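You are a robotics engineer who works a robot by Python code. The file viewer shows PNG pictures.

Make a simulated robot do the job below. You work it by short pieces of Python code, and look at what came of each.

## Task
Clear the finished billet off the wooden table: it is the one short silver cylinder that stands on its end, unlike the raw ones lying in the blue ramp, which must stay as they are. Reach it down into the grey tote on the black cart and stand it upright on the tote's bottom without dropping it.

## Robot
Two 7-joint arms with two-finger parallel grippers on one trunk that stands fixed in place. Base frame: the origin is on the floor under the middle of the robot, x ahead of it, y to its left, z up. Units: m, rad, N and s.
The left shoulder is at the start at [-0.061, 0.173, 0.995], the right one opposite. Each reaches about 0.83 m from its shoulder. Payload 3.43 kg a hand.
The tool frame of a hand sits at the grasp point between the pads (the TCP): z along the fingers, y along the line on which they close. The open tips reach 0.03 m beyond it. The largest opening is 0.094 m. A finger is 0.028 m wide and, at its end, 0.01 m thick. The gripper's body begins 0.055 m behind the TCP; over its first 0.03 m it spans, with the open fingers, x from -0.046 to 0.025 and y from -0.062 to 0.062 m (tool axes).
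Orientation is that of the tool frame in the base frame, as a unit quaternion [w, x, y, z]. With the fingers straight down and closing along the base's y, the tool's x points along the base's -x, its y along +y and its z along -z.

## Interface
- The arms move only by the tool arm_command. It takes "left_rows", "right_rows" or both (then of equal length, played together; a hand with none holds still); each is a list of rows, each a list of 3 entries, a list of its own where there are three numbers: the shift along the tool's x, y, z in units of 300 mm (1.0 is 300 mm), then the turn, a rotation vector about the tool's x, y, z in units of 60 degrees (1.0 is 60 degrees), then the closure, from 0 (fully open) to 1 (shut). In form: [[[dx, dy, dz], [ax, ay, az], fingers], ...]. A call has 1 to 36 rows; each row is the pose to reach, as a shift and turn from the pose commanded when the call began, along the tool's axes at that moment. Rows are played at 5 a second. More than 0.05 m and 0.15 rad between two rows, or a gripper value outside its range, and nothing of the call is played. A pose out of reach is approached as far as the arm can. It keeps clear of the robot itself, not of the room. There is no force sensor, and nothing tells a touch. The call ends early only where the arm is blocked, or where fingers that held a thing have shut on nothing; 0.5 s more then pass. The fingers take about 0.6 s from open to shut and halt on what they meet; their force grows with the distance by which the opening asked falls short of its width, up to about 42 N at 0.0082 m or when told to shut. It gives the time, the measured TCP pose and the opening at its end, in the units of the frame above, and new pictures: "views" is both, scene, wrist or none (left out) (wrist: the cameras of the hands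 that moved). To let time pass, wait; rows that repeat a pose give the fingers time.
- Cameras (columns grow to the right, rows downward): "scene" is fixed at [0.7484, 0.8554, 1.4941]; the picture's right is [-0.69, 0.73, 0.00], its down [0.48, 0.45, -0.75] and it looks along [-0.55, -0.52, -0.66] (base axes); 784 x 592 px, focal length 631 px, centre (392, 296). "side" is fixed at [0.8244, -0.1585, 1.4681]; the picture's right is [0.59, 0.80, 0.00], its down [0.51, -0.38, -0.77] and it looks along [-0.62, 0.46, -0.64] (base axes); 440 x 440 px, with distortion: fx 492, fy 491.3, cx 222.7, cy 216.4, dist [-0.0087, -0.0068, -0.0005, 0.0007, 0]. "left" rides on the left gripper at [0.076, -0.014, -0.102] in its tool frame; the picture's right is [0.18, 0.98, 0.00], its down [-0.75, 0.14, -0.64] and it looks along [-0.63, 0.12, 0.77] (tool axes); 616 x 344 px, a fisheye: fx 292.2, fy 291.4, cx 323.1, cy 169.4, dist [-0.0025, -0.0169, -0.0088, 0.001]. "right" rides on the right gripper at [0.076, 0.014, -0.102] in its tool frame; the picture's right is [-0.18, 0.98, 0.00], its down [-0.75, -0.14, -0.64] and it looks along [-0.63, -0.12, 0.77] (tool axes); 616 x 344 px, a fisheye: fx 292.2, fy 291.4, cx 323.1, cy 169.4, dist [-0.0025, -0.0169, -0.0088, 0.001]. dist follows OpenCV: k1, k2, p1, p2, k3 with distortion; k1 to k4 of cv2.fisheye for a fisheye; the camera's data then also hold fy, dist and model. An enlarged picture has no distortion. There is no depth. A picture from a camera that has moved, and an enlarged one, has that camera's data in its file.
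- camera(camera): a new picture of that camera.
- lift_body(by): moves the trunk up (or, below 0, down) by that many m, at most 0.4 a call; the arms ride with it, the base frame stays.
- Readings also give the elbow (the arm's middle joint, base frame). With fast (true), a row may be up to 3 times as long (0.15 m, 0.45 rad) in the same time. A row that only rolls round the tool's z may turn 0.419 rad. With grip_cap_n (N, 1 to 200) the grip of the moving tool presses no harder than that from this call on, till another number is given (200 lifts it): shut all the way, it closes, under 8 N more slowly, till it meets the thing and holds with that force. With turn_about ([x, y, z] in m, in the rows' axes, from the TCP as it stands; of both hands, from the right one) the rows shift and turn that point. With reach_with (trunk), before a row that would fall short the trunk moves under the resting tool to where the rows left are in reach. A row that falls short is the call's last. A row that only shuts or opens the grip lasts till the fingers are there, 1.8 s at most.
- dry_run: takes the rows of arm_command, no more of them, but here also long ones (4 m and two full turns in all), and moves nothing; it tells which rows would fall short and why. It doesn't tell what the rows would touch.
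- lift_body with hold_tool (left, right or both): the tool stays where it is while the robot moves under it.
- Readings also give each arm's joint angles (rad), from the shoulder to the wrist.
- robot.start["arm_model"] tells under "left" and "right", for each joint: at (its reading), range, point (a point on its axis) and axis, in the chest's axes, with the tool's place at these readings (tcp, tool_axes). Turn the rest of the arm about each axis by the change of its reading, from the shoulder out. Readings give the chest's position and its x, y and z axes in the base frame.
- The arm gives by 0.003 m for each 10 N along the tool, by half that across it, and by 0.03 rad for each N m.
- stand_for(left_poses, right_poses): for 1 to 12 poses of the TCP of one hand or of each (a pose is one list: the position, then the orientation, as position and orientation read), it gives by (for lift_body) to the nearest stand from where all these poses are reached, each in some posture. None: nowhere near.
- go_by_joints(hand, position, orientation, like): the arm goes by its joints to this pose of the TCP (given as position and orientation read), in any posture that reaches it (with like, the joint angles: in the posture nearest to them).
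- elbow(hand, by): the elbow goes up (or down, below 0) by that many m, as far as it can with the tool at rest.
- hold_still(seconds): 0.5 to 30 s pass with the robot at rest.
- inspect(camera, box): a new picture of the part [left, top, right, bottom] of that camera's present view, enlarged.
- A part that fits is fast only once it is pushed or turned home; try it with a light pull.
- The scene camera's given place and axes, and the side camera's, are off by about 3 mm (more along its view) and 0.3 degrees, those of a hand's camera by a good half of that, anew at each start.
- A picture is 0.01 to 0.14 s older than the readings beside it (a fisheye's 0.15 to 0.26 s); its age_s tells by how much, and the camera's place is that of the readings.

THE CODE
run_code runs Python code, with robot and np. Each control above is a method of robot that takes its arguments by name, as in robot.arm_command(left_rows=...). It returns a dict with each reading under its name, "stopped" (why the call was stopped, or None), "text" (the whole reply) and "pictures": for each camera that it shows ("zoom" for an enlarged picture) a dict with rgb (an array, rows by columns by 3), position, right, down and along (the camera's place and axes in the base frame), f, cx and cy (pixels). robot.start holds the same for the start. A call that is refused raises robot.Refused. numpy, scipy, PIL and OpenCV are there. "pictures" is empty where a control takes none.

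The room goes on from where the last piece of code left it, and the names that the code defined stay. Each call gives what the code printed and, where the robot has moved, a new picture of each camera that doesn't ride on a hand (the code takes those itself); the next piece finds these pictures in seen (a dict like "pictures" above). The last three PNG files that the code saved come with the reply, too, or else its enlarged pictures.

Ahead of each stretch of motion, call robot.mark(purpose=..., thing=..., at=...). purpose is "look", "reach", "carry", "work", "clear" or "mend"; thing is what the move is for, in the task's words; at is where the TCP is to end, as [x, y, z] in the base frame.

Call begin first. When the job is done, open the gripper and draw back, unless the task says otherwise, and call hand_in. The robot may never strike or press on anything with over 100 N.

Request:
begin()

```text
The code runs in /workdir/runs/start0.
t: 0.0
left_position: [0.3551, 0.2422, 0.9933]
left_orientation: [0.0, 0.0, 1.0, 0.0]
left_finger_gap: 0.094
left_joint angles: [-0.019, 0.155, 0.056, 1.676, -0.393, 1.206, 0.169]
left_elbow: [0.0671, 0.2805, 1.2743]
right_position: [0.3616, -0.0346, 1.0231]
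right_orientation: [0.0, 0.0, 1.0, 0.0]
right_finger_gap: 0.0941
right_joint angles: [-0.616, 0.384, -0.098, 1.499, -0.353, 1.319, 0.595]
right_elbow: [0.1082, -0.1914, 1.2695]
trunk travel left (down, up): [-0.272, 0.063]
chest position: [-0.09, -0.0001, 0.9991]
chest axes: [[0.9888, -0.0002, -0.1494], [0.0002, 1.0, 0.0], [0.1494, 0.0, 0.9888]]
at 0 s; pictures: scene, side
```

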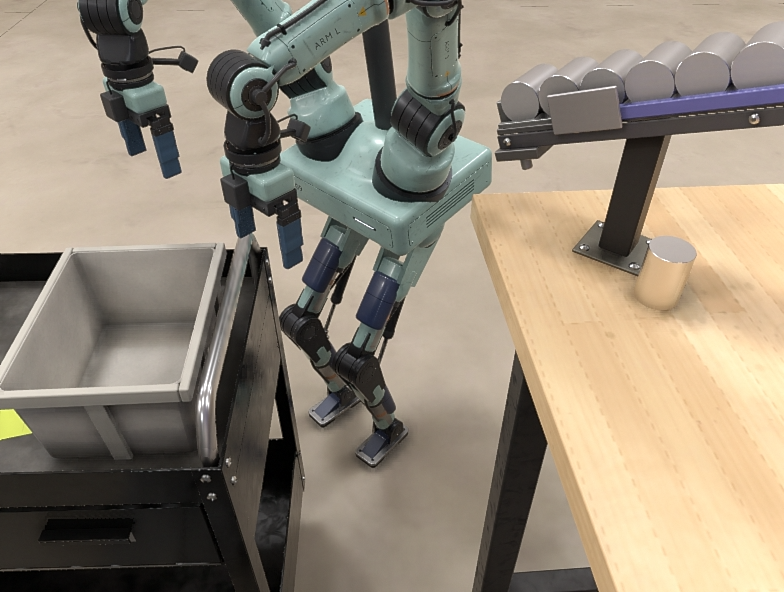

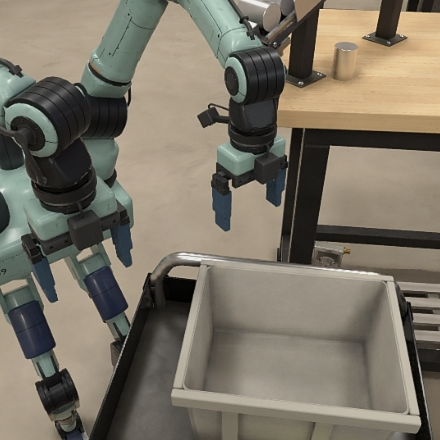

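```python
from PIL import Image
import cv2
print(robot.start.keys())
for k,v in robot.start['pictures'].items():
    print(k,{a:b for a,b in v.items() if a!='rgb'})
print(robot.start['arm_model'])
z1=robot.inspect(camera='scene',box=[600,210,730,330])
z2=robot.inspect(camera='side',box=[305,20,385,100])
for z in (z1,z2):
    print({a:b for a,b in z['pictures']['zoom'].items() if a!='rgb'}, z['pictures']['zoom']['rgb'].shape)
```

```text
dict_keys(['stopped', 'text', 't', 'left_position', 'left_orientation', 'left_finger_gap', 'left_joint angles', 'left_elbow', 'right_position', 'right_orientation', 'right_finger_gap', 'right_joint angles', 'right_elbow', 'trunk travel left (down, up)', 'chest position', 'chest axes', 'pictures', 'arm_model'])
scene {'position': array([0.7484, 0.8554, 1.4941]), 'right': array([-0.6874,  0.7263,  0.    ]), 'down': array([ 0.4767,  0.4513, -0.7544]), 'along': array([-0.5479, -0.5186, -0.6564]), 'f': 631.0, 'cx': 392.0, 'cy': 296.0, 'age_s': 0.02}
right {'position': array([ 0.2854, -0.0207,  1.1259]), 'right': array([ 1.848e-01,  9.827e-01, -3.000e-04]), 'down': array([ 0.7533, -0.1415,  0.6422]), 'along': array([ 0.6311, -0.1189, -0.7665]), 'f': 292.2, 'cx': 323.1, 'cy': 169.4, 'fy': 291.4, 'dist': array([-0.0025, -0.0169, -0.0088,  0.001 ]), 'model': 'fisheye', 'age_s': 0.232}
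left {'position': array([0.2792, 0.227 , 1.0935]), 'right': array([-0.1838,  0.983 ,  0.001 ]), 'down': array([0.7531, 0.1401, 0.6428]), 'along': array([ 0.6318,  0.1189, -0.766 ]), 'f': 292.2, 'cx': 323.1, 'cy': 169.4, 'fy': 291.4, 'dist': array([-0.0025, -0.0169, -0.0088,  0.001 ]), 'model': 'fisheye', 'age_s': 0.238}
side {'position': array([ 0.8244, -0.1585,  1.4681]), 'right': array([0.5935, 0.8049, 0.    ]), 'down': array([ 0.5115, -0.3771, -0.7721]), 'along': array([-0.6215,  0.4582, -0.6355]), 'f': 492.0, 'cx': 222.7, 'cy': 216.4, 'fy': 491.3, 'dist': array([-0.0087, -0.0068, -0.0005,  0.0007,  0.    ]), 'model': 'radial', 'age_s': 0.027}
{'left': {'at': [-0.02007, 0.15551, 0.05533, 1.67499, -0.39235, 1.20567, 0.16982], 'range': [[-2.25147, 2.25147], [-1.46608, 2.05949], [-2.56563, 2.56563], [0.03491, 2.56563], [-2.86234, 2.86234], [-2.00713, 2.00713], [-3.00197, 3.00197]], 'point': [[0.03, 0.1192, -0.1485], [0.03, 0.1734, 0.0], [0.045, 0.2059, 0.0899], [0.1149, 0.2773, 0.2953], [0.2157, 0.2737, 0.3072], [0.4108, 0.2418, 0.2636], [0.4212, 0.2417, 0.1944]], 'axis': [[0.0, 0.3429, 0.9394], [0.0201, 0.9392, -0.3428], [-0.1548, -0.3358, -0.9291], [0.0747, 0.9338, -0.35], [-0.9637, 0.1579, 0.2154], [0.1671, 0.9856, 0.0252], [-0.1494, 0.0001, 0.9888]], 'slides': [False, False, False, False, False, False, False], 'tcp': [0.4414, 0.2417, 0.0609], 'tool_axes': [[-0.9888, 0.0, -0.1494], [0.0, 1.0, -0.0001], [0.1494, -0.0001, -0.9888]]}, 'right': {'at': [-0.61593, 0.38345, -0.09826, 1.49854, -0.35186, 1.31982, 0.59568], 'range': [[-2.25147, 2.25147], [-1.46608, 2.05949], [-2.56563, 2.56563], [0.03491, 2.56563], [-2.86234, 2.86234], [-2.00713, 2.00713], [-3.00197, 3.00197]], 'point': [[0.03, -0.1192, -0.1485], [0.03, -0.1734, 0.0], [0.0595, -0.1846, 0.0914], [0.1572, -0.1909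, 0.2979], [0.245, -0.1446, 0.3198], [0.4129, -0.0346, 0.2944], [0.4234, -0.0346, 0.2252]], 'axis': [[0.0, 0.3429, -0.9394], [-0.5777, 0.7668, 0.2799], [0.3054, -0.115, 0.9453], [-0.5006, 0.8251, 0.2621], [0.83, 0.5435, -0.1257], [-0.5547, 0.8278, -0.0838], [0.1494, 0.0, -0.9888]], 'slides': [False, False, False, False, False, False, False], 'tcp': [0.4436, -0.0346, 0.0917], 'tool_axes': [[-0.9888, 0.0001, -0.1494], [0.0001, 1.0, 0.0], [0.1494, 0.0, -0.9888]]}}
{'position': array([0.7484, 0.8554, 1.4941]), 'right': array([-0.6874,  0.7263,  0.    ]), 'down': array([ 0.4767,  0.4513, -0.7544]), 'along': array([-0.5479, -0.5186, -0.6564]), 'f': 3113.0, 'cx': -954.8, 'cy': 424.3, 'age_s': 0.02} (592, 784, 3)
{'position': array([ 0.8244, -0.1585,  1.4681]), 'right': array([0.5935, 0.8049, 0.    ]), 'down': array([ 0.5115, -0.3771, -0.7721]), 'along': array([-0.6215,  0.4582, -0.6355]), 'f': 2691.5, 'cx': -449.7, 'cy': 1077.4, 'age_s': 0.027} (440, 440, 3)
at 0 s; pictures: 002_zoom.png, 003_zoom.png
```

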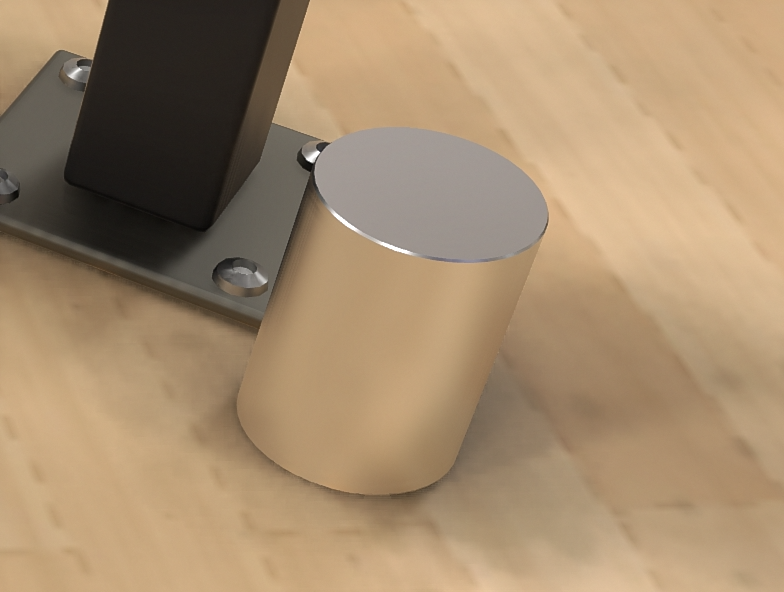

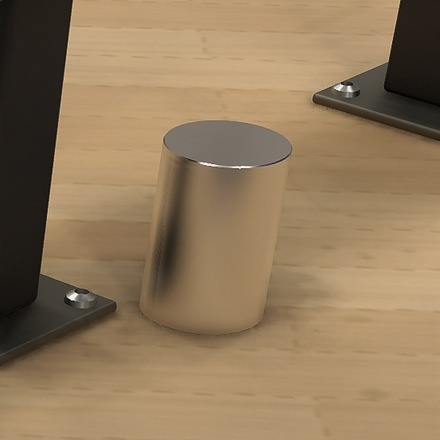

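```python
def ray(c,u,v):
    f=c['f'];fy=c.get('fy',f)
    K=np.array([[f,0,c['cx']],[0,fy,c['cy']],[0,0,1.]])
    p=np.array([[[u,v]]],float)
    if c.get('model')=='fisheye': x,y=cv2.fisheye.undistortPoints(p,K,np.array(c['dist']))[0,0]
    elif 'dist' in c: x,y=cv2.undistortPoints(p,K,np.array(c['dist']))[0,0]
    else: x,y=(u-c['cx'])/f,(v-c['cy'])/fy
    d=c['along']+x*c['right']+y*c['down']
    return np.array(c['position']),d/np.linalg.norm(d)
def proj(c,P):
    P=np.atleast_2d(P)-c['position']
    Q=np.stack([P@c['right'],P@c['down'],P@c['along']],1)
    f=c['f'];fy=c.get('fy',f)
    K=np.array([[f,0,c['cx']],[0,fy,c['cy']],[0,0,1.]])
    if c.get('model')=='fisheye': return cv2.fisheye.projectPoints(Q[None],np.zeros(3),np.zeros(3),K,np.array(c['dist']))[0][0]
    return cv2.projectPoints(Q,np.zeros(3),np.zeros(3),K,np.array(c.get('dist',np.zeros(5))))[0][:,0]
def tri(*rays):
    A=np.zeros((3,3));b=np.zeros(3)
    for o,d in rays:
        M=np.eye(3)-np.outer(d,d);A+=M;b+=M@o
    p=np.linalg.solve(A,b)
    return p,[np.linalg.norm(np.cross(p-o,d)) for o,d in rays]
def onz(r,z):
    o,d=r;return o+d*(z-o[2])/d[2]
c1=z1['pictures']['zoom'];c2=z2['pictures']['zoom']
top=tri(ray(c1,431,194),ray(c2,227.5,143.5));print(top)
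zt=top[0][2]
for c,pts in ((c1,[(314,175),(548,214),(403,127),(460,262)]),(c2,[(163,140),(292,148),(222,120),(232,167)])):
    print([np.round(onz(ray(c,*p),zt),4) for p in pts])
S=robot.start['pictures']['scene'];D=robot.start['pictures']['side']
z3=robot.inspect(camera='scene',box=[0,220,320,480])
z4=robot.inspect(camera='side',box=[140,170,440,440])
c3=z3['pictures']['zoom'];c4=z4['pictures']['zoom']
Image.fromarray(robot.start['pictures']['left']['rgb']).save('l0.png')
Image.fromarray(c3['rgb']).save('c3.png')
Image.fromarray(c4['rgb']).resize((880,880),Image.LANCZOS).save('c4.png')
```

```text
(array([0.12394442, 0.69479367, 1.07202847]), [np.float64(0.00023645297997069723), np.float64(0.00023645297997031885)])
[array([0.1349, 0.6722, 1.072 ]), array([0.1126, 0.717 , 1.072 ]), array([0.1032, 0.6785, 1.072 ]), array([0.143 , 0.7104, 1.072 ])]
[array([0.1064, 0.6764, 1.072 ]), array([0.1431, 0.7114, 1.072 ]), array([0.1051, 0.7121, 1.072 ]), array([0.1428, 0.677 , 1.072 ])]
at 0 s; pictures: l0.png, c3.png, c4.png
```

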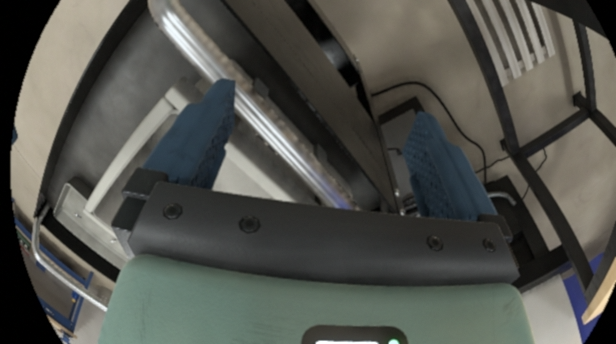

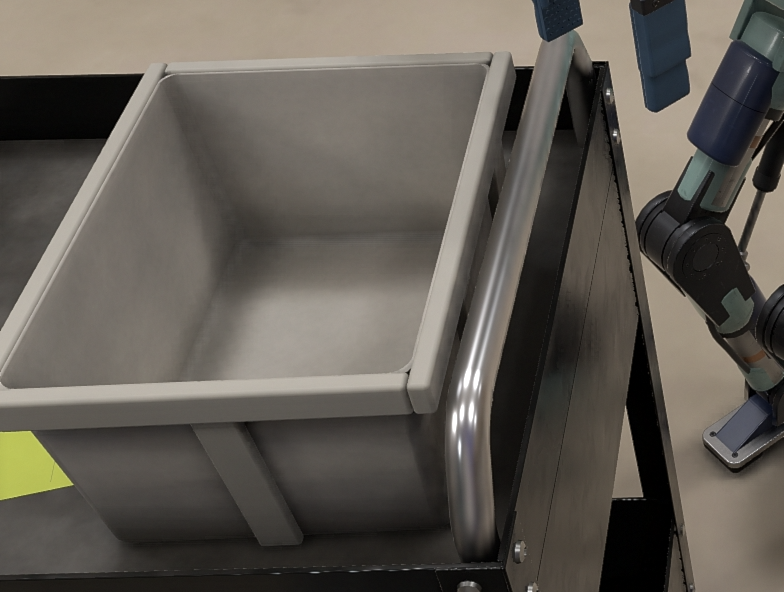

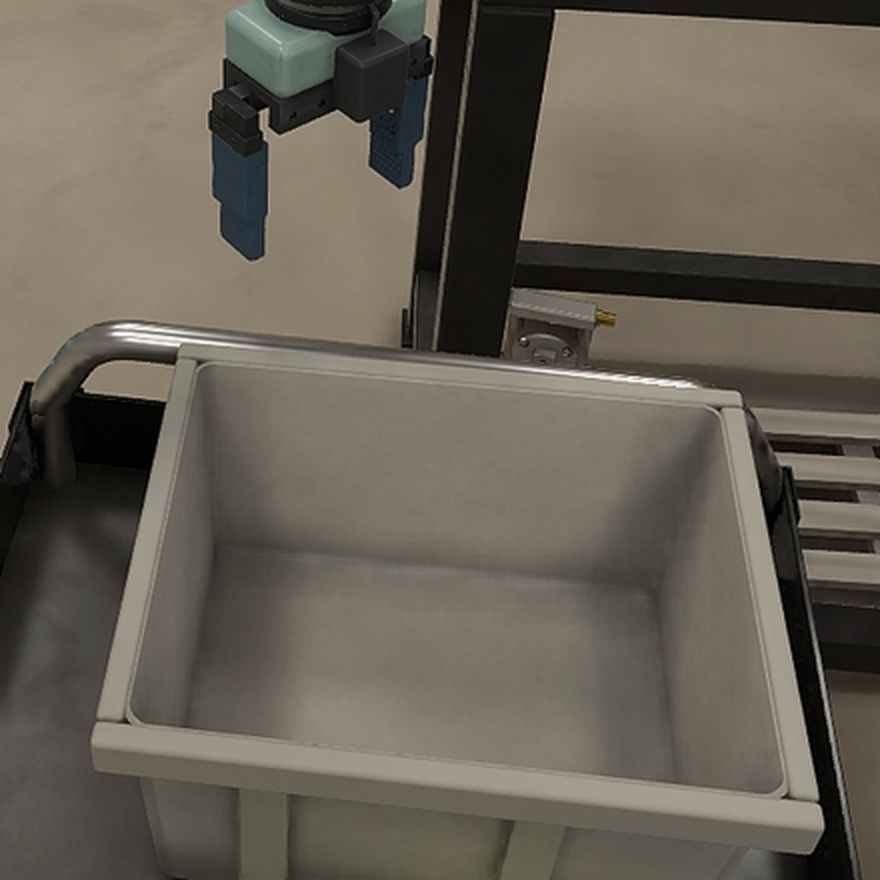

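```python
np.set_printoptions(precision=4,suppress=True)
pairs={'A':((490,64),(197,361)),'B':((412,373),(723,406)),'C':((-3,389),(789,799)),'D':((163,73),(123,724))}
for k,(a,b) in pairs.items():
    print(k,tri(ray(c3,*a),ray(c4,b[0]/2,b[1]/2)))
print('outer A',tri(ray(c3,510,53),ray(c4,180/2,345/2)))
print('outer B',tri(ray(c3,433,395),ray(c4,742/2,392/2)))
print('outer D',tri(ray(c3,150,64),ray(c4,93/2,742/2)))
# floor corners
for z in (0.66,0.68,0.70,0.72,0.74,0.76,0.78):
    print(z,'sideA',onz(ray(c4,218/2,548/2),z),'sideB',onz(ray(c4,658/2,590/2),z),'sceneD',onz(ray(c3,240,236),z),'outC',onz(ray(c3,120,541),z),'outB',onz(ray(c3,450,531),z))
# billet bottom
for z in (0.99,0.995,1.0,1.005):
    print(z,[np.linalg.norm((onz(ray(c,*p),z)-top[0])[:2]) for c,p in ((c1,(375,495)),(c1,(300,478)),(c2,(205,334)))])
print('table corner',onz(ray(S,472,196),1.0), onz(ray(S,620,590),1.0), onz(ray(S,783,184),1.0),onz(ray(D,280,110),1.0),onz(ray(D,439,116),1.0))
z5=robot.inspect(camera='scene',box=[470,0,784,320])
z6=robot.inspect(camera='side',box=[220,0,440,140])
c5=z5['pictures']['zoom'];c6=z6['pictures']['zoom']
Image.fromarray(c5['rgb']).save('c5.png')
Image.fromarray(c6['rgb']).resize((880,880),Image.LANCZOS).save('c6.png')
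```

```text
A (array([0.3784, 0.1406, 0.9279]), [np.float64(8.083085527668908e-05), np.float64(8.083085527660554e-05)])
B (array([0.5629, 0.3373, 0.929 ]), [np.float64(0.0012225762954182243), np.float64(0.0012225762954182016)])
C (array([0.715 , 0.1904, 0.9271]), [np.float64(0.0017736621671870557), np.float64(0.0017736621671867094)])
D (array([ 0.5319, -0.0049,  0.9282]), [np.float64(0.0008744825576342548), np.float64(0.0008744825576343379)])
outer A (array([0.3627, 0.1403, 0.9279]), [np.float64(0.000325008221422063), np.float64(0.00032500822142208596)])
outer B (array([0.562 , 0.3553, 0.9264]), [np.float64(0.00041047999364714357), np.float64(0.0004104799936471785)])
outer D (array([ 0.5329, -0.0195,  0.9293]), [np.float64(0.00013707397107989085), np.float64(0.00013707397107994617)])
0.66 sideA [0.3141 0.1967 0.66  ] sideB [0.5179 0.4146 0.66  ] sceneD [ 0.4886 -0.1471  0.66  ] outC [0.6933 0.0763 0.66  ] outB [0.5337 0.2332 0.66  ]
0.68 sideA [0.3268 0.1879 0.68  ] sideB [0.5255 0.4004 0.68  ] sceneD [ 0.4948 -0.1231  0.68  ] outC [0.6946 0.095  0.68  ] outB [0.5388 0.2481 0.68  ]
0.7 sideA [0.3394 0.1792 0.7   ] sideB [0.5331 0.3863 0.7   ] sceneD [ 0.501 -0.099  0.7  ] outC [0.6959 0.1137 0.7   ] outB [0.544 0.263 0.7  ]
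0.72 sideA [0.352  0.1704 0.72  ] sideB [0.5407 0.3721 0.72  ] sceneD [ 0.5073 -0.075   0.72  ] outC [0.6972 0.1324 0.72  ] outB [0.5491 0.2779 0.72  ]
0.74 sideA [0.3647 0.1616 0.74  ] sideB [0.5483 0.3579 0.74  ] sceneD [ 0.5135 -0.051   0.74  ] outC [0.6985 0.1511 0.74  ] outB [0.5543 0.2929 0.74  ]
0.76 sideA [0.3773 0.1528 0.76  ] sideB [0.5559 0.3437 0.76  ] sceneD [ 0.5197 -0.0269  0.76  ] outC [0.6999 0.1697 0.76  ] outB [0.5594 0.3078 0.76  ]
0.78 sideA [0.3899 0.144  0.78  ] sideB [0.5634 0.3295 0.78  ] sceneD [ 0.526  -0.0029  0.78  ] outC [0.7012 0.1884 0.78  ] outB [0.5646 0.3227 0.78  ]
0.99 [np.float64(0.012640892578530022), np.float64(0.010064956077989011), np.float64(0.005148498304171688)]
0.995 [np.float64(0.016424892781887572), np.float64(0.015624633332266505), np.float64(0.00847866125267434)]
1.0 [np.float64(0.02145103497641618), np.float64(0.021603089478356246), np.float64(0.019639561719120062)]
1.005 [np.float64(0.02703519116208948), np.float64(0.02773078191429387), np.float64(0.0311123946110326)]
table corner [0.0944 0.397  1.    ] [0.4669 0.8329 1.    ] [-0.2525  0.7148  1.    ] [0.1615 0.4748 1.    ] [0.3687 0.7135 1.    ]
at 0 s; pictures: c5.png, c6.png
```

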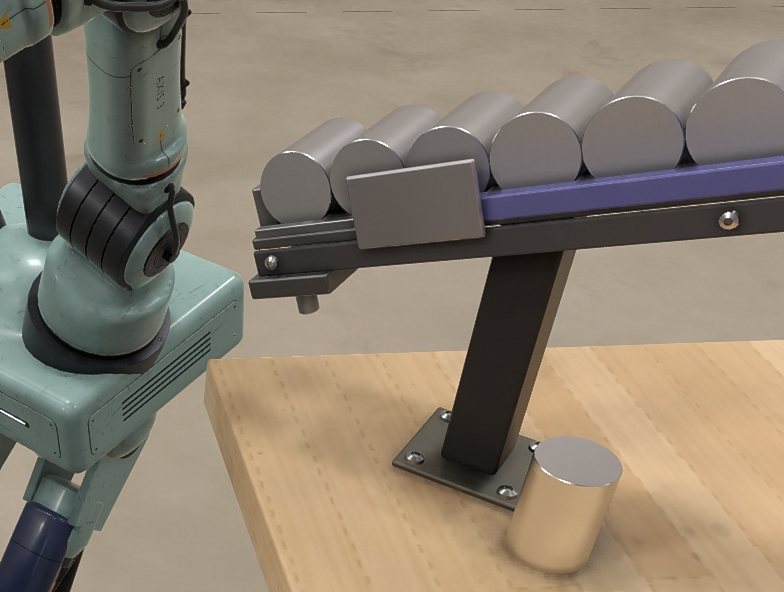

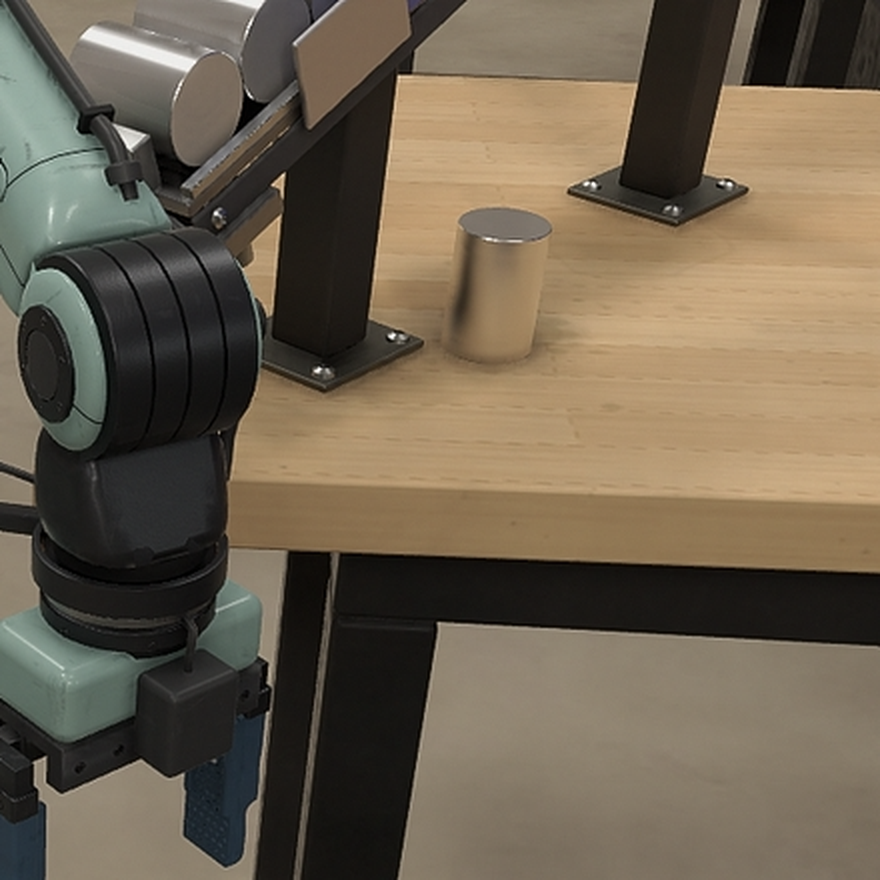

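```python
def T56(a,b): 
    p,e=tri(ray(c5,*a),ray(c6,b[0]/2,b[1]/2));return p,round(e[0],4)
print('bolt',T56((271,262),(220,217)))
print('plate TL',T56((348,177),(296,43)))
print('plate BL',T56((360,249),(308,129)))
print('plate BR',T56((485,237),(411,35)))
print('raw1 face',T56((296,187),(207,110)))
print('foot bolt1',T56((414,458),(322,372)))
print('foot bolt2',T56((507,492),(397,337)))
print('foot corner',T56((392,462),(325,387)))
print('post corner',T56((442,453),(331,358)))
print('post corner2',T56((497,474),(366,340)))
print('post2 corner',onz(ray(c6,668/2,198/2),1.008),onz(ray(c6,700/2,184/2),1.008),onz(ray(c6,619/2,183/2),1.008))
print('post1 corner',onz(ray(c6,331/2,358/2),1.008),onz(ray(c6,366/2,340/2),1.008),onz(ray(c6,272/2,339/2),1.008))
z7=robot.inspect(camera='scene',box=[180,0,400,290])
z8=robot.inspect(camera='side',box=[150,20,330,240])
```

```text
bolt (array([0.1377, 0.4709, 1.1288]), np.float64(0.0003))
plate TL (array([0.1337, 0.5146, 1.1991]), np.float64(0.0003))
plate BL (array([0.1313, 0.53  , 1.1564]), np.float64(0.0001))
plate BR (array([0.1228, 0.6029, 1.1857]), np.float64(0.0004))
raw1 face (array([0.122 , 0.4721, 1.1749]), np.float64(0.0013))
foot bolt1 (array([0.1039, 0.5855, 1.0079]), np.float64(0.0001))
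foot bolt2 (array([0.0959, 0.6511, 1.0087]), np.float64(0.0003))
foot corner (array([0.1165, 0.576 , 1.0064]), np.float64(0.0002))
post corner (array([0.0942, 0.5998, 1.0113]), np.float64(0.0026))
post corner2 (array([0.0844, 0.6372, 1.0081]), np.float64(0.0019))
post2 corner [0.0427 0.9535 1.008 ] [0.0383 0.9916 1.008 ] [0.005  0.9497 1.008 ]
post1 corner [0.0938 0.6019 1.008 ] [0.0879 0.6348 1.008 ] [0.0552 0.5928 1.008 ]
at 0 s; pictures: 008_zoom.png, 009_zoom.png
```

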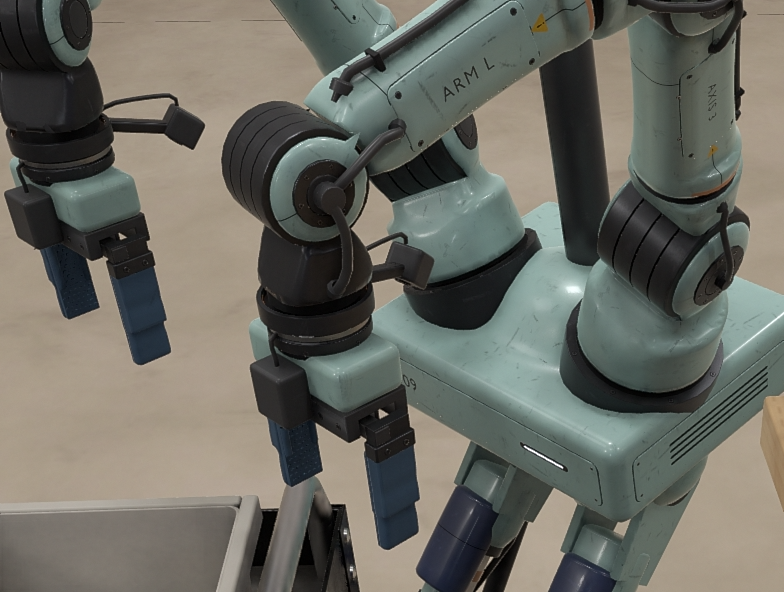

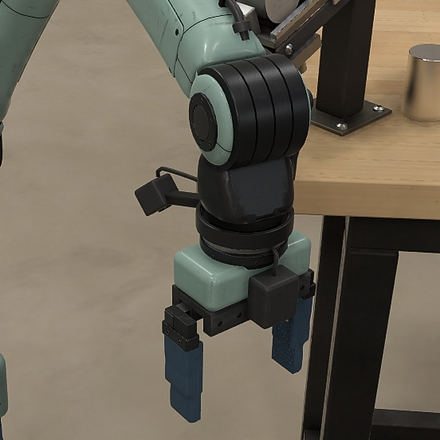

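```python
from scipy.spatial.transform import Rotation as Rot, Slerp
from scipy.optimize import least_squares
M=robot.start['arm_model']['left']
q_at=np.array(M['at']);PT=np.array(M['point']);AX=np.array(M['axis']);AX/=np.linalg.norm(AX,axis=1)[:,None];RG=np.array(M['range'])
TA=np.array(M['tool_axes']).T;TCP0=np.array(M['tcp'])
chest0=(np.array(robot.start['chest position']),np.array(robot.start['chest axes']).T)
def rodr(a,t):
    K=np.array([[0,-a[2],a[1]],[a[2],0,-a[0]],[-a[1],a[0],0]]);return np.eye(3)+np.sin(t)*K+(1-np.cos(t))*K@K
def fk(q,chest=None):
    cp,cR=chest or chest0
    R=cR.copy();t=cp.copy();Ts=[];pts=[]
    for i in range(7):
        Ri=rodr(AX[i],q[i]-q_at[i]);pts.append(R@PT[i]+t)
        t=t+R@(PT[i]-Ri@PT[i]);R=R@Ri;Ts.append((R,t))
    return R@TCP0+t,R@TA,np.array(pts),Ts
q0=np.array(robot.start['left_joint angles'])
p,R,pts,Ts=fk(q0);print(p,R,pts,sep='\n')
def q2R(q): return Rot.from_quat([q[1],q[2],q[3],q[0]]).as_matrix()
def R2q(R): x,y,z,w=Rot.from_matrix(R).as_quat();return [float(w),float(x),float(y),float(z)]
def rows_for(p0,R0,poses):
    return [[list(map(float,R0.T@(p-p0)/0.3)),list(map(float,Rot.from_matrix(R0.T@R).as_rotvec()/(np.pi/3))),float(g)] for p,R,g in poses]
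def Rg(az,tilt,camup=True):
    # hand leans toward azimuth az
    a=np.radians(az);t=np.radians(tilt);h=np.array([np.cos(a),np.sin(a),0]);up=np.array([0,0,1.])
    z=-(np.sin(t)*h+np.cos(t)*up);x=(-np.cos(t)*h+np.sin(t)*up)*(1 if camup else -1)
    return np.stack([x,np.cross(z,x),z],1)
P0=np.array(robot.start['left_position']);R0=q2R(robot.start['left_orientation'])
G=np.array([0.124,0.6947,1.048])
r=robot.dry_run(left_rows=rows_for(P0,R0,[(np.array([0.3,0.55,1.1]),Rg(-25,45),0),(G,Rg(-25,45),0)]))
print(r)
for az,t,cu in [(-25,45,True),(0,30,True),(0,30,False),(-45,40,False),(0,45,True)]:
    print(az,t,cu,robot.stand_for(left_poses=[list(map(float,G))+R2q(Rg(az,t,cu))])['text'])
ims=[]
for c in (S,D):
    im=cv2.resize(c['rgb'],None,fx=2,fy=2,interpolation=cv2.INTER_CUBIC)
    uv=proj(c,np.vstack([pts,p]))*2
    cv2.polylines(im,[uv.astype(np.int32)],False,(255,0,0),1)
    for u in uv: cv2.circle(im,tuple(map(int,u)),4,(255,255,0),-1)
    ims.append(im)
Image.fromarray(ims[0]).save('a.png');Image.fromarray(ims[1]).save('b.png')
```

```text
[0.3552 0.2418 0.9932]
[[-1.      0.001  -0.0008]
 [ 0.001   1.      0.0005]
 [ 0.0008  0.0005 -1.    ]]
[[-0.0825  0.1191  0.8478]
 [-0.0603  0.1733  0.9946]
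 [-0.0321  0.2058  1.0813]
 [ 0.0676  0.2773  1.274 ]
 [ 0.1691  0.2737  1.2706]
 [ 0.3554  0.2418  1.1982]
 [ 0.3553  0.2417  1.1283]]
{'stopped': None, 'text': 'left hand would fall short: row 1 (row 1: joint 6 at its end (1 is at the shoulder); short by 0.036 m and 0.087 rad; another posture of the arm reaches the last pose; with reach_with the robot looks for a place from which the rows are in reach)', 'left hand would fall short': 'row 1 (row 1: joint 6 at its end (1 is at the shoulder); short by 0.036 m and 0.087 rad; another posture of the arm reaches the last pose; with reach_with the robot looks for a place from which the rows are in reach)', 'pictures': {}}
-25 45 True by: 0.0
0 30 True by: None
0 30 False by: None
-45 40 False by: 0.0
0 45 True by: None
at 0 s; pictures: scene, side, a.png, b.png
```

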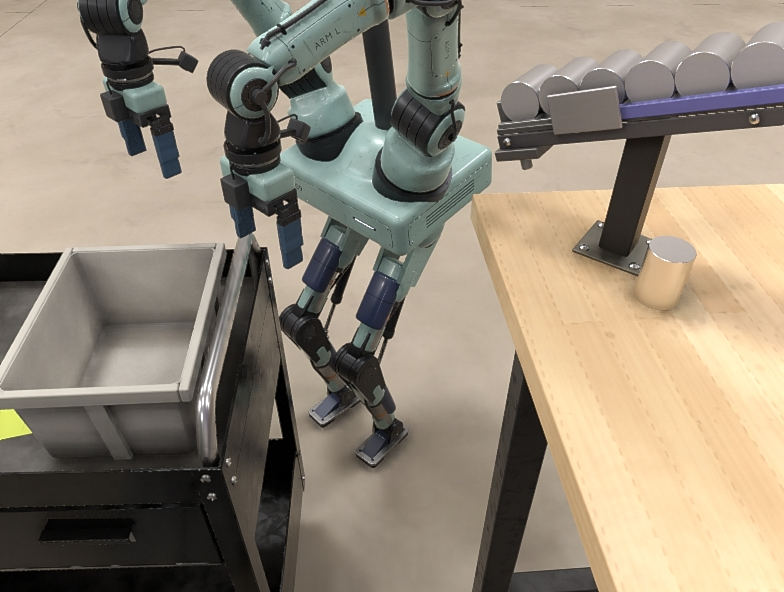

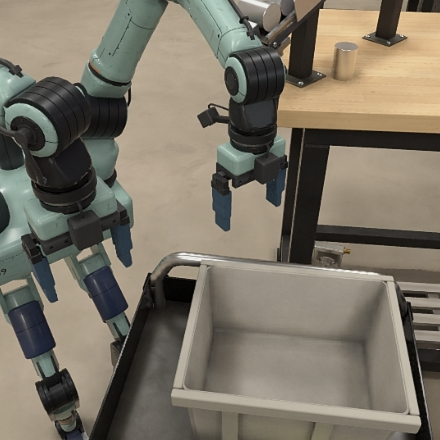

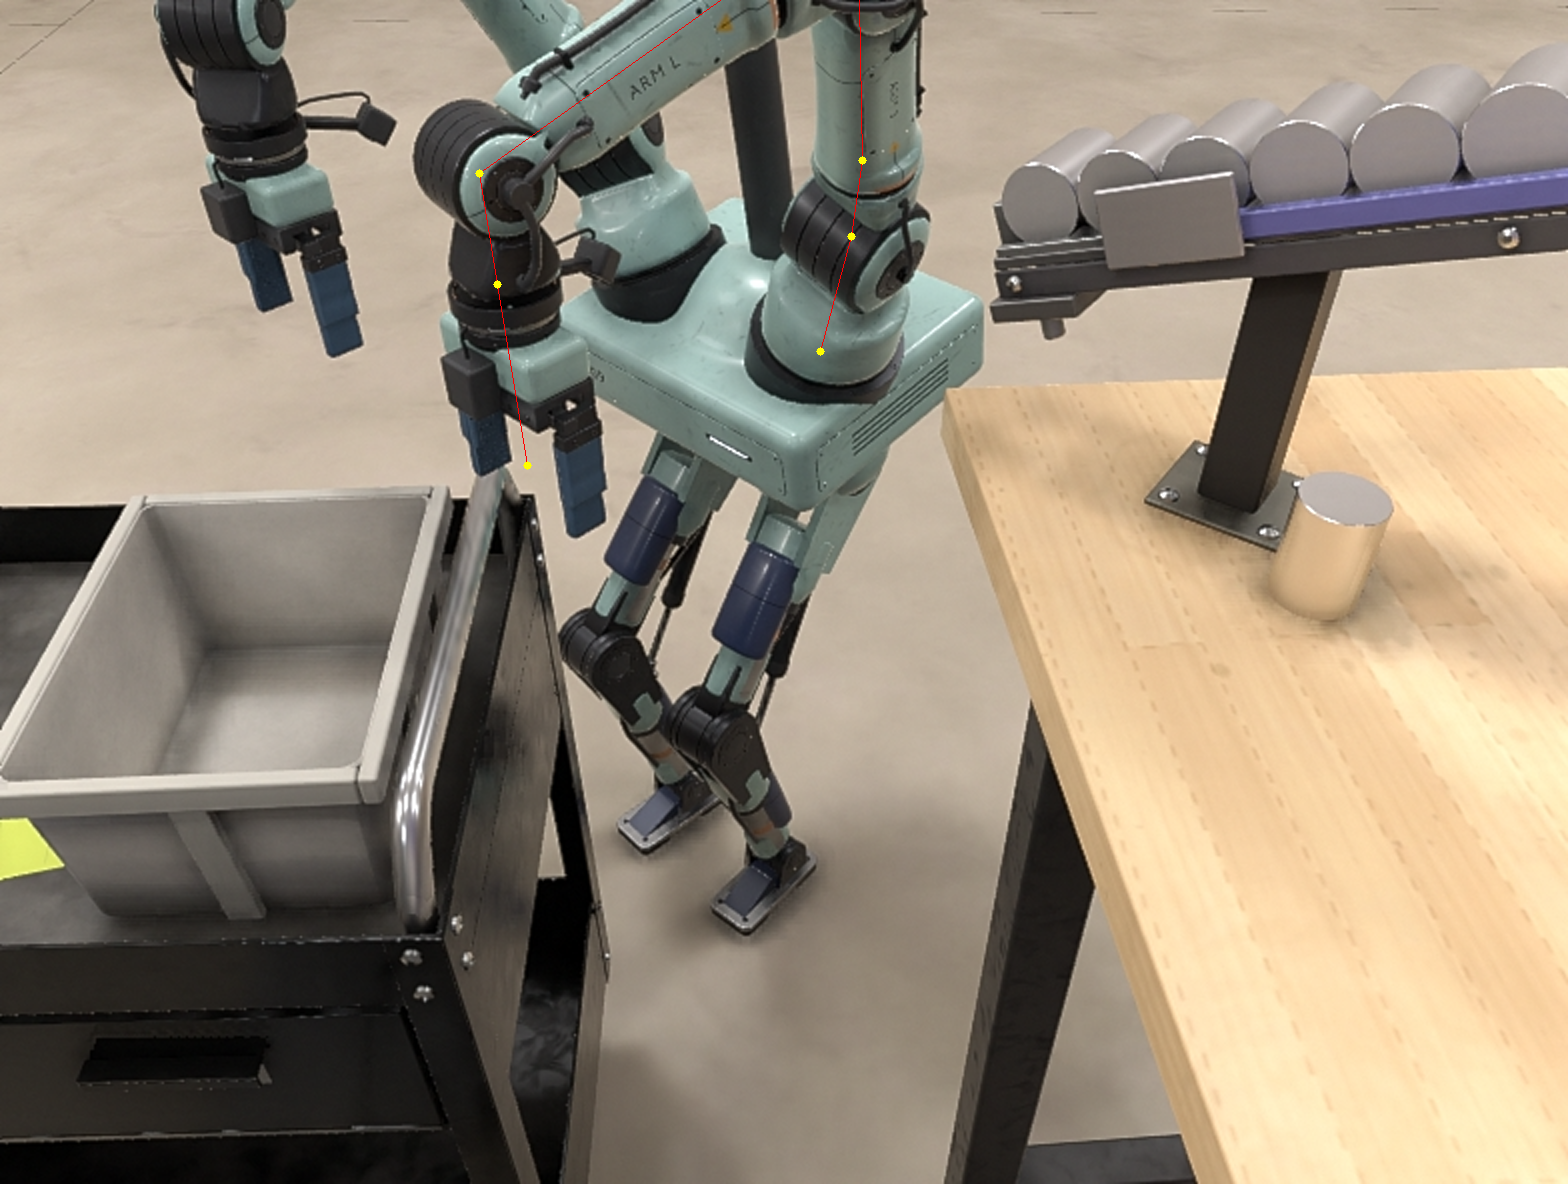

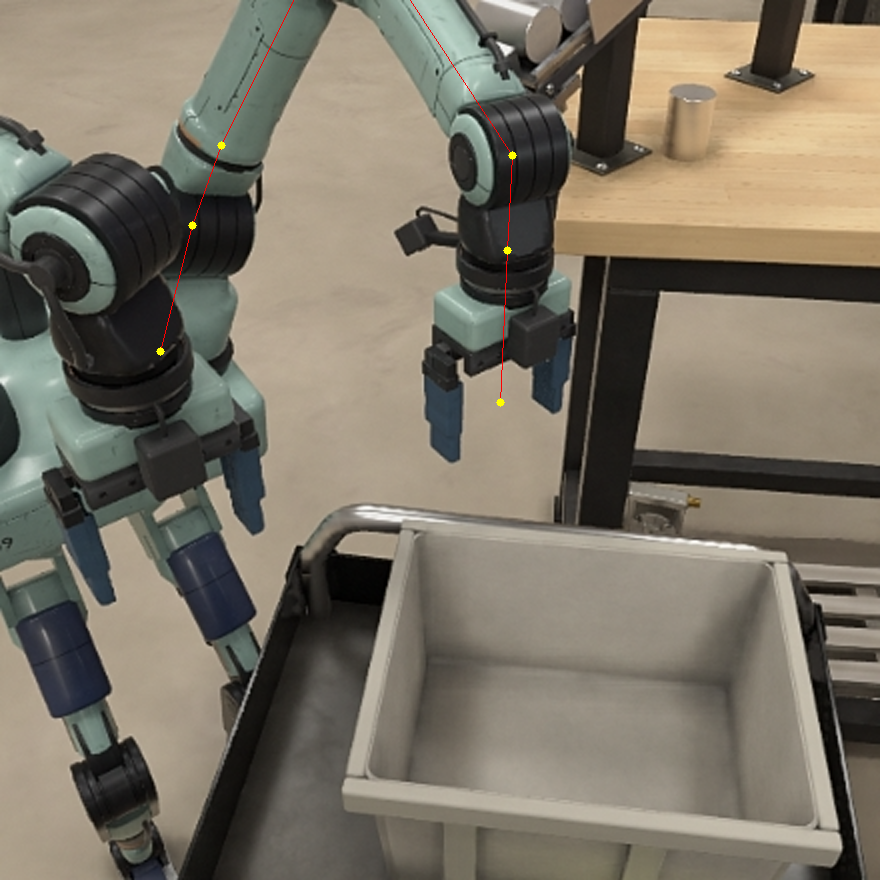

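```python
_,_,pts0,Ts0=fk(q0)
SPH=[] # link, world point at start, radius, name
def seg(link,a,b,r,n,name):
    for s in np.linspace(0,1,n): SPH.append((link,a+(b-a)*s,r,name))
ax_w=[(Ts0[i][0]@AX[i]) for i in range(7)]
seg(2,pts0[2],pts0[3],0.045,7,'upper')
seg(3,pts0[3]-0.015*ax_w[3],pts0[3]+0.015*ax_w[3],0.055,2,'elbow')
seg(3,pts0[3],pts0[4],0.045,4,'elbow2')
seg(4,pts0[4],pts0[5],0.037,9,'fore')
seg(4,pts0[5]+0.06*ax_w[4]+0.03*np.cross(ax_w[5],ax_w[4]),pts0[5]+0.17*ax_w[4]+0.03*np.cross(ax_w[5],ax_w[4]),0.012,7,'forecable')
seg(4,pts0[5]-0.012*ax_w[5],pts0[5]+0.012*ax_w[5],0.042,3,'wrist')
seg(4,pts0[5]+0.04*ax_w[5],pts0[5]+0.035*ax_w[5]+0.06*ax_w[4],0.012,4,'wcable')
tl=lambda *v:P0+R0@np.array(v)
seg(6,tl(0,0,-0.17),tl(0,0,-0.11),0.04,4,'neck')
seg(6,tl(0,-0.035,-0.09),tl(0,0.035,-0.09),0.03,4,'body')
seg(6,tl(0,-0.048,-0.066),tl(0,0.048,-0.066),0.021,6,'body2')
seg(6,tl(-0.03,0,-0.07),tl(-0.03,0,-0.09),0.022,2,'box')
seg(6,tl(0.045,-0.007,-0.115),tl(0.084,-0.015,-0.112),0.021,3,'cam')
for s in (-1,1): seg(6,tl(0,s*0.052,-0.045),tl(0,s*0.05,0.02),0.015,6,'finger')
SL=np.array([s[0] for s in SPH]);SR=np.array([s[2] for s in SPH]);SN=[s[3] for s in SPH]
SP=np.array([Ts0[s[0]][0].T@(s[1]-Ts0[s[0]][1]) for s in SPH])
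def spheres(q,chest=None):
    Ts=fk(q,chest)[3];Rs=np.array([t[0] for t in Ts])[SL];ts=np.array([t[1] for t in Ts])[SL]
    return np.einsum('nij,nj->ni',Rs,SP)+ts
nz=lambda v:np.array(v,float)/np.linalg.norm(v)
ru=nz([-0.1076,0.9225,0.371]);rw=nz([0.9225,0.1076,0]);rn=np.cross(rw,ru);rh=nz([-0.1076,0.9225,0]);Z=np.array([0,0,1.])
bolt=np.array([0.1377,0.4709,1.1288])
te=nz([0.4669-0.0944,0.8329-0.397,0]);tf=np.cross(Z,te)
TC=np.array([0.547,0.166,0.928]);tu=nz([0.184,0.196,0]);tv=np.cross(Z,tu)
BOX={'ramp':(bolt,np.stack([ru,rw,rn],1),[-0.02,-0.11,-0.012],[0.8,0.004,0.072]),
 'rampend':(bolt,np.stack([ru,rw,rn],1),[-0.025,-0.11,-0.04],[0.05,0.004,0.0]),
 'post':(np.array([0.0705,0.615,1.003]),np.stack([rh,rw,Z],1),[-0.021,-0.021,0],[0.021,0.021,0.2]),
 'table':(np.array([0.098,0.40,1.003]),np.stack([te,tf,Z],1),[0,0,-0.045],[1.2,0.8,0])}
TOTE={'w1':(TC,np.stack([tu,tv,Z],1),[0.13,-0.12,-0.16],[0.15,0.12,0]),'w2':(TC,np.stack([tu,tv,Z],1),[-0.15,-0.12,-0.16],[-0.13,0.12,0]),
'w3':(TC,np.stack([tu,tv,Z],1),[-0.15,0.10,-0.16],[0.15,0.15,0]),'w4':(TC,np.stack([tu,tv,Z],1),[-0.15,-0.12,-0.16],[0.15,-0.10,0])}
def clear(q,chest=None,boxes=BOX):
    X=spheres(q,chest);best=(9,)
    for k,(o,R,lo,hi) in boxes.items():
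        L=(X-o)@R;d=np.maximum(np.array(lo)-L,L-np.array(hi))
        dist=np.linalg.norm(np.maximum(d,0),axis=1)+np.minimum(d.max(1),0)-SR
        i=dist.argmin()
        if dist[i]<best[0]: best=(round(float(dist[i]),4),k,SN[i])
    return best
def draw(c,q=None,chest=None,boxes=BOX,name='a.png',k=2):
    im=cv2.resize(c['rgb'],None,fx=k,fy=k,interpolation=cv2.INTER_CUBIC)
    if q is not None:
        X=spheres(q,chest);uv=proj(c,X)*k
        for u,x,r in zip(uv,X,SR): cv2.circle(im,tuple(map(int,u)),int(k*r*c['f']/((x-c['position'])@c['along'])),(255,255,0),1)
    import itertools
    for o,R,lo,hi in boxes.values():
        C=np.array(list(itertools.product(*zip(lo,hi))));uv=proj(c,o+C@R.T)*k
        for i in range(8):
            for j in (1,2,4):
                if not i&j and np.abs(uv[[i,i|j]]).max()<2e4: cv2.line(im,tuple(map(int,uv[i])),tuple(map(int,uv[i|j])),(255,0,0),1)
    Image.fromarray(im).save(name)
draw(S,q0,name='a.png');draw(D,q0,name='b.png')
def swivel(pts):
    s,e,w=pts[1],pts[3],pts[5];a=nz(w-s);u=nz(Z-a*a[2]);v=np.cross(a,u)
    return np.arctan2((e-s)@v,(e-s)@u)  # + : to the right of the arm (inward)
def ik(p,R,qs,sw=None,chest=None):
    def f(q):
        pp,RR,pts,_=fk(q,chest)
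        e=[pp-p,0.3*Rot.from_matrix(RR@R.T).as_rotvec()]
        e.append([0.1*((swivel(pts)-sw+np.pi)%(2*np.pi)-np.pi)] if sw is not None else 1e-3*(q-qs))
        return np.concatenate(e)
    r=least_squares(f,np.clip(qs,RG[:,0]+0.03,RG[:,1]-0.03),bounds=(RG[:,0]+0.02,RG[:,1]-0.02),max_nfev=40)
    return r.x,np.linalg.norm(r.fun[:6])
print(np.degrees(swivel(pts0)))
import time;t0=time.time()
for az in (-70,-55,-40,-25):
  for t in (25,35,45,55,70,85):
    out=[]
    for sw in (-20,0,20,40,60,80):
        q,e=ik(G,Rg(az,t),np.array([0.6,0.6,0,1,0,1,0.]),np.radians(sw))
        out.append('%d:%s'%(np.degrees(swivel(fk(q)[2])),'%.3f %s/%s'%clear(q)) if e<0.002 else 'x')
    print(az,t,out)
print(time.time()-t0)
```

```text
-23.375278542829072
-70 25 ['-19:-0.042 ramp/fore', '0:-0.035 ramp/fore', '19:-0.026 ramp/fore', '39:-0.025 ramp/wrist', '59:-0.026 ramp/wrist', 'x']
-70 35 ['-19:-0.038 ramp/fore', '0:-0.029 ramp/fore', '19:-0.023 ramp/fore', '39:-0.018 ramp/wrist', '59:-0.018 ramp/wrist', 'x']
-70 45 ['-19:-0.040 ramp/fore', '0:-0.032 ramp/fore', '19:-0.021 ramp/fore', '39:-0.015 post/body2', '59:-0.015 post/body2', 'x']
-70 55 ['-19:-0.047 ramp/fore', '0:-0.033 ramp/fore', '19:-0.021 ramp/fore', '39:-0.014 ramp/cam', '59:-0.014 ramp/cam', 'x']
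-70 70 ['-19:-0.058 ramp/fore', '0:-0.038 ramp/fore', '20:-0.019 ramp/fore', '39:-0.014 post/finger', '59:-0.014 post/finger', '79:-0.014 post/finger']
-70 85 ['-19:-0.056 ramp/fore', '0:-0.034 ramp/fore', '19:-0.013 post/finger', '39:-0.013 post/finger', '60:-0.013 post/finger', '79:-0.013 post/finger']
-55 25 ['-19:-0.038 ramp/fore', '0:-0.028 ramp/fore', '19:-0.018 ramp/fore', '40:-0.009 ramp/fore', '59:-0.007 post/body2', '79:-0.007 post/body2']
-55 35 ['-19:-0.030 ramp/fore', '0:-0.021 ramp/fore', '19:-0.009 ramp/fore', '39:-0.006 ramp/cam', '59:-0.006 ramp/cam', '79:-0.006 ramp/cam']
-55 45 ['-19:-0.037 ramp/fore', '0:-0.019 ramp/fore', '19:-0.011 ramp/cam', '39:-0.011 ramp/cam', '59:-0.011 ramp/cam', '79:-0.011 ramp/cam']
-55 55 ['-19:-0.035 ramp/fore', '0:-0.020 ramp/fore', '19:-0.005 post/finger', '39:-0.005 post/finger', '59:-0.005 post/finger', '79:-0.005 post/finger']
-55 70 ['-19:-0.046 ramp/fore', '0:-0.025 ramp/fore', '19:-0.004 post/finger', '39:-0.004 post/finger', '59:-0.004 post/finger', '79:-0.004 post/finger']
-55 85 ['-19:-0.060 ramp/fore', '0:-0.029 ramp/fore', '19:-0.004 post/finger', '39:-0.004 post/finger', '59:-0.004 post/finger', '79:-0.004 post/finger']
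-40 25 ['-19:-0.039 ramp/fore', '0:-0.026 ramp/fore', '19:-0.017 ramp/fore', '40:-0.009 ramp/elbow2', '60:-0.016 ramp/elbow2', '80:-0.000 ramp/elbow2']
-40 35 ['-19:-0.033 ramp/fore', '0:-0.019 ramp/fore', '20:-0.007 ramp/cam', '39:-0.007 ramp/cam', '59:-0.007 ramp/cam', '79:-0.007 ramp/cam']
-40 45 ['-19:-0.030 ramp/fore', '0:-0.015 ramp/fore', '19:-0.007 ramp/cam', '39:-0.007 ramp/cam', '59:-0.007 ramp/cam', '79:-0.007 ramp/cam']
-40 55 ['-19:-0.034 ramp/fore', '0:-0.013 ramp/fore', '19:0.001 post/finger', '39:0.001 post/finger', '59:0.001 post/finger', '79:0.001 post/finger']
-40 70 ['-19:-0.048 ramp/elbow2', '0:-0.026 ramp/elbow2', '19:0.001 post/finger', '39:0.001 post/finger', '59:0.001 post/finger', '79:0.001 post/finger']
-40 85 ['-19:-0.062 ramp/elbow2', '0:-0.030 ramp/elbow2', '20:-0.001 table/box', '39:-0.001 table/box', '59:-0.001 table/box', '79:-0.001 table/box']
-25 25 ['-19:-0.047 ramp/elbow', '0:-0.042 ramp/elbow', '20:-0.028 ramp/elbow2', '39:-0.035 ramp/elbow2', '60:-0.031 ramp/elbow2', '80:-0.017 ramp/elbow2']
-25 35 ['-19:-0.058 ramp/elbow', '0:-0.036 ramp/elbow', '19:-0.027 ramp/elbow2', '40:-0.030 ramp/elbow2', '60:-0.010 ramp/elbow2', '80:-0.009 ramp/cam']
-25 45 ['-19:-0.053 ramp/elbow', '0:-0.035 ramp/elbow2', '19:-0.031 ramp/elbow2', '40:-0.013 ramp/elbow2', '60:-0.002 ramp/cam', '80:-0.002 ramp/cam']
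-25 55 ['-19:-0.056 ramp/elbow2', '0:-0.042 ramp/elbow2', '20:-0.026 ramp/elbow2', '40:0.001 post/finger', '60:0.001 post/finger', '79:0.001 post/finger']
-25 70 ['-19:-0.060 ramp/elbow2', '0:-0.036 ramp/elbow2', '20:-0.004 ramp/elbow2', '39:0.001 post/finger', '60:0.001 post/finger', '79:0.001 post/finger']
-25 85 ['-19:-0.048 ramp/elbow2', '0:-0.023 ramp/elbow2', '20:-0.001 table/box', '40:-0.001 table/box', '59:-0.001 table/box', '79:-0.001 table/box']
3.1191024780273438
at 0 s; pictures: a.png, b.png
```

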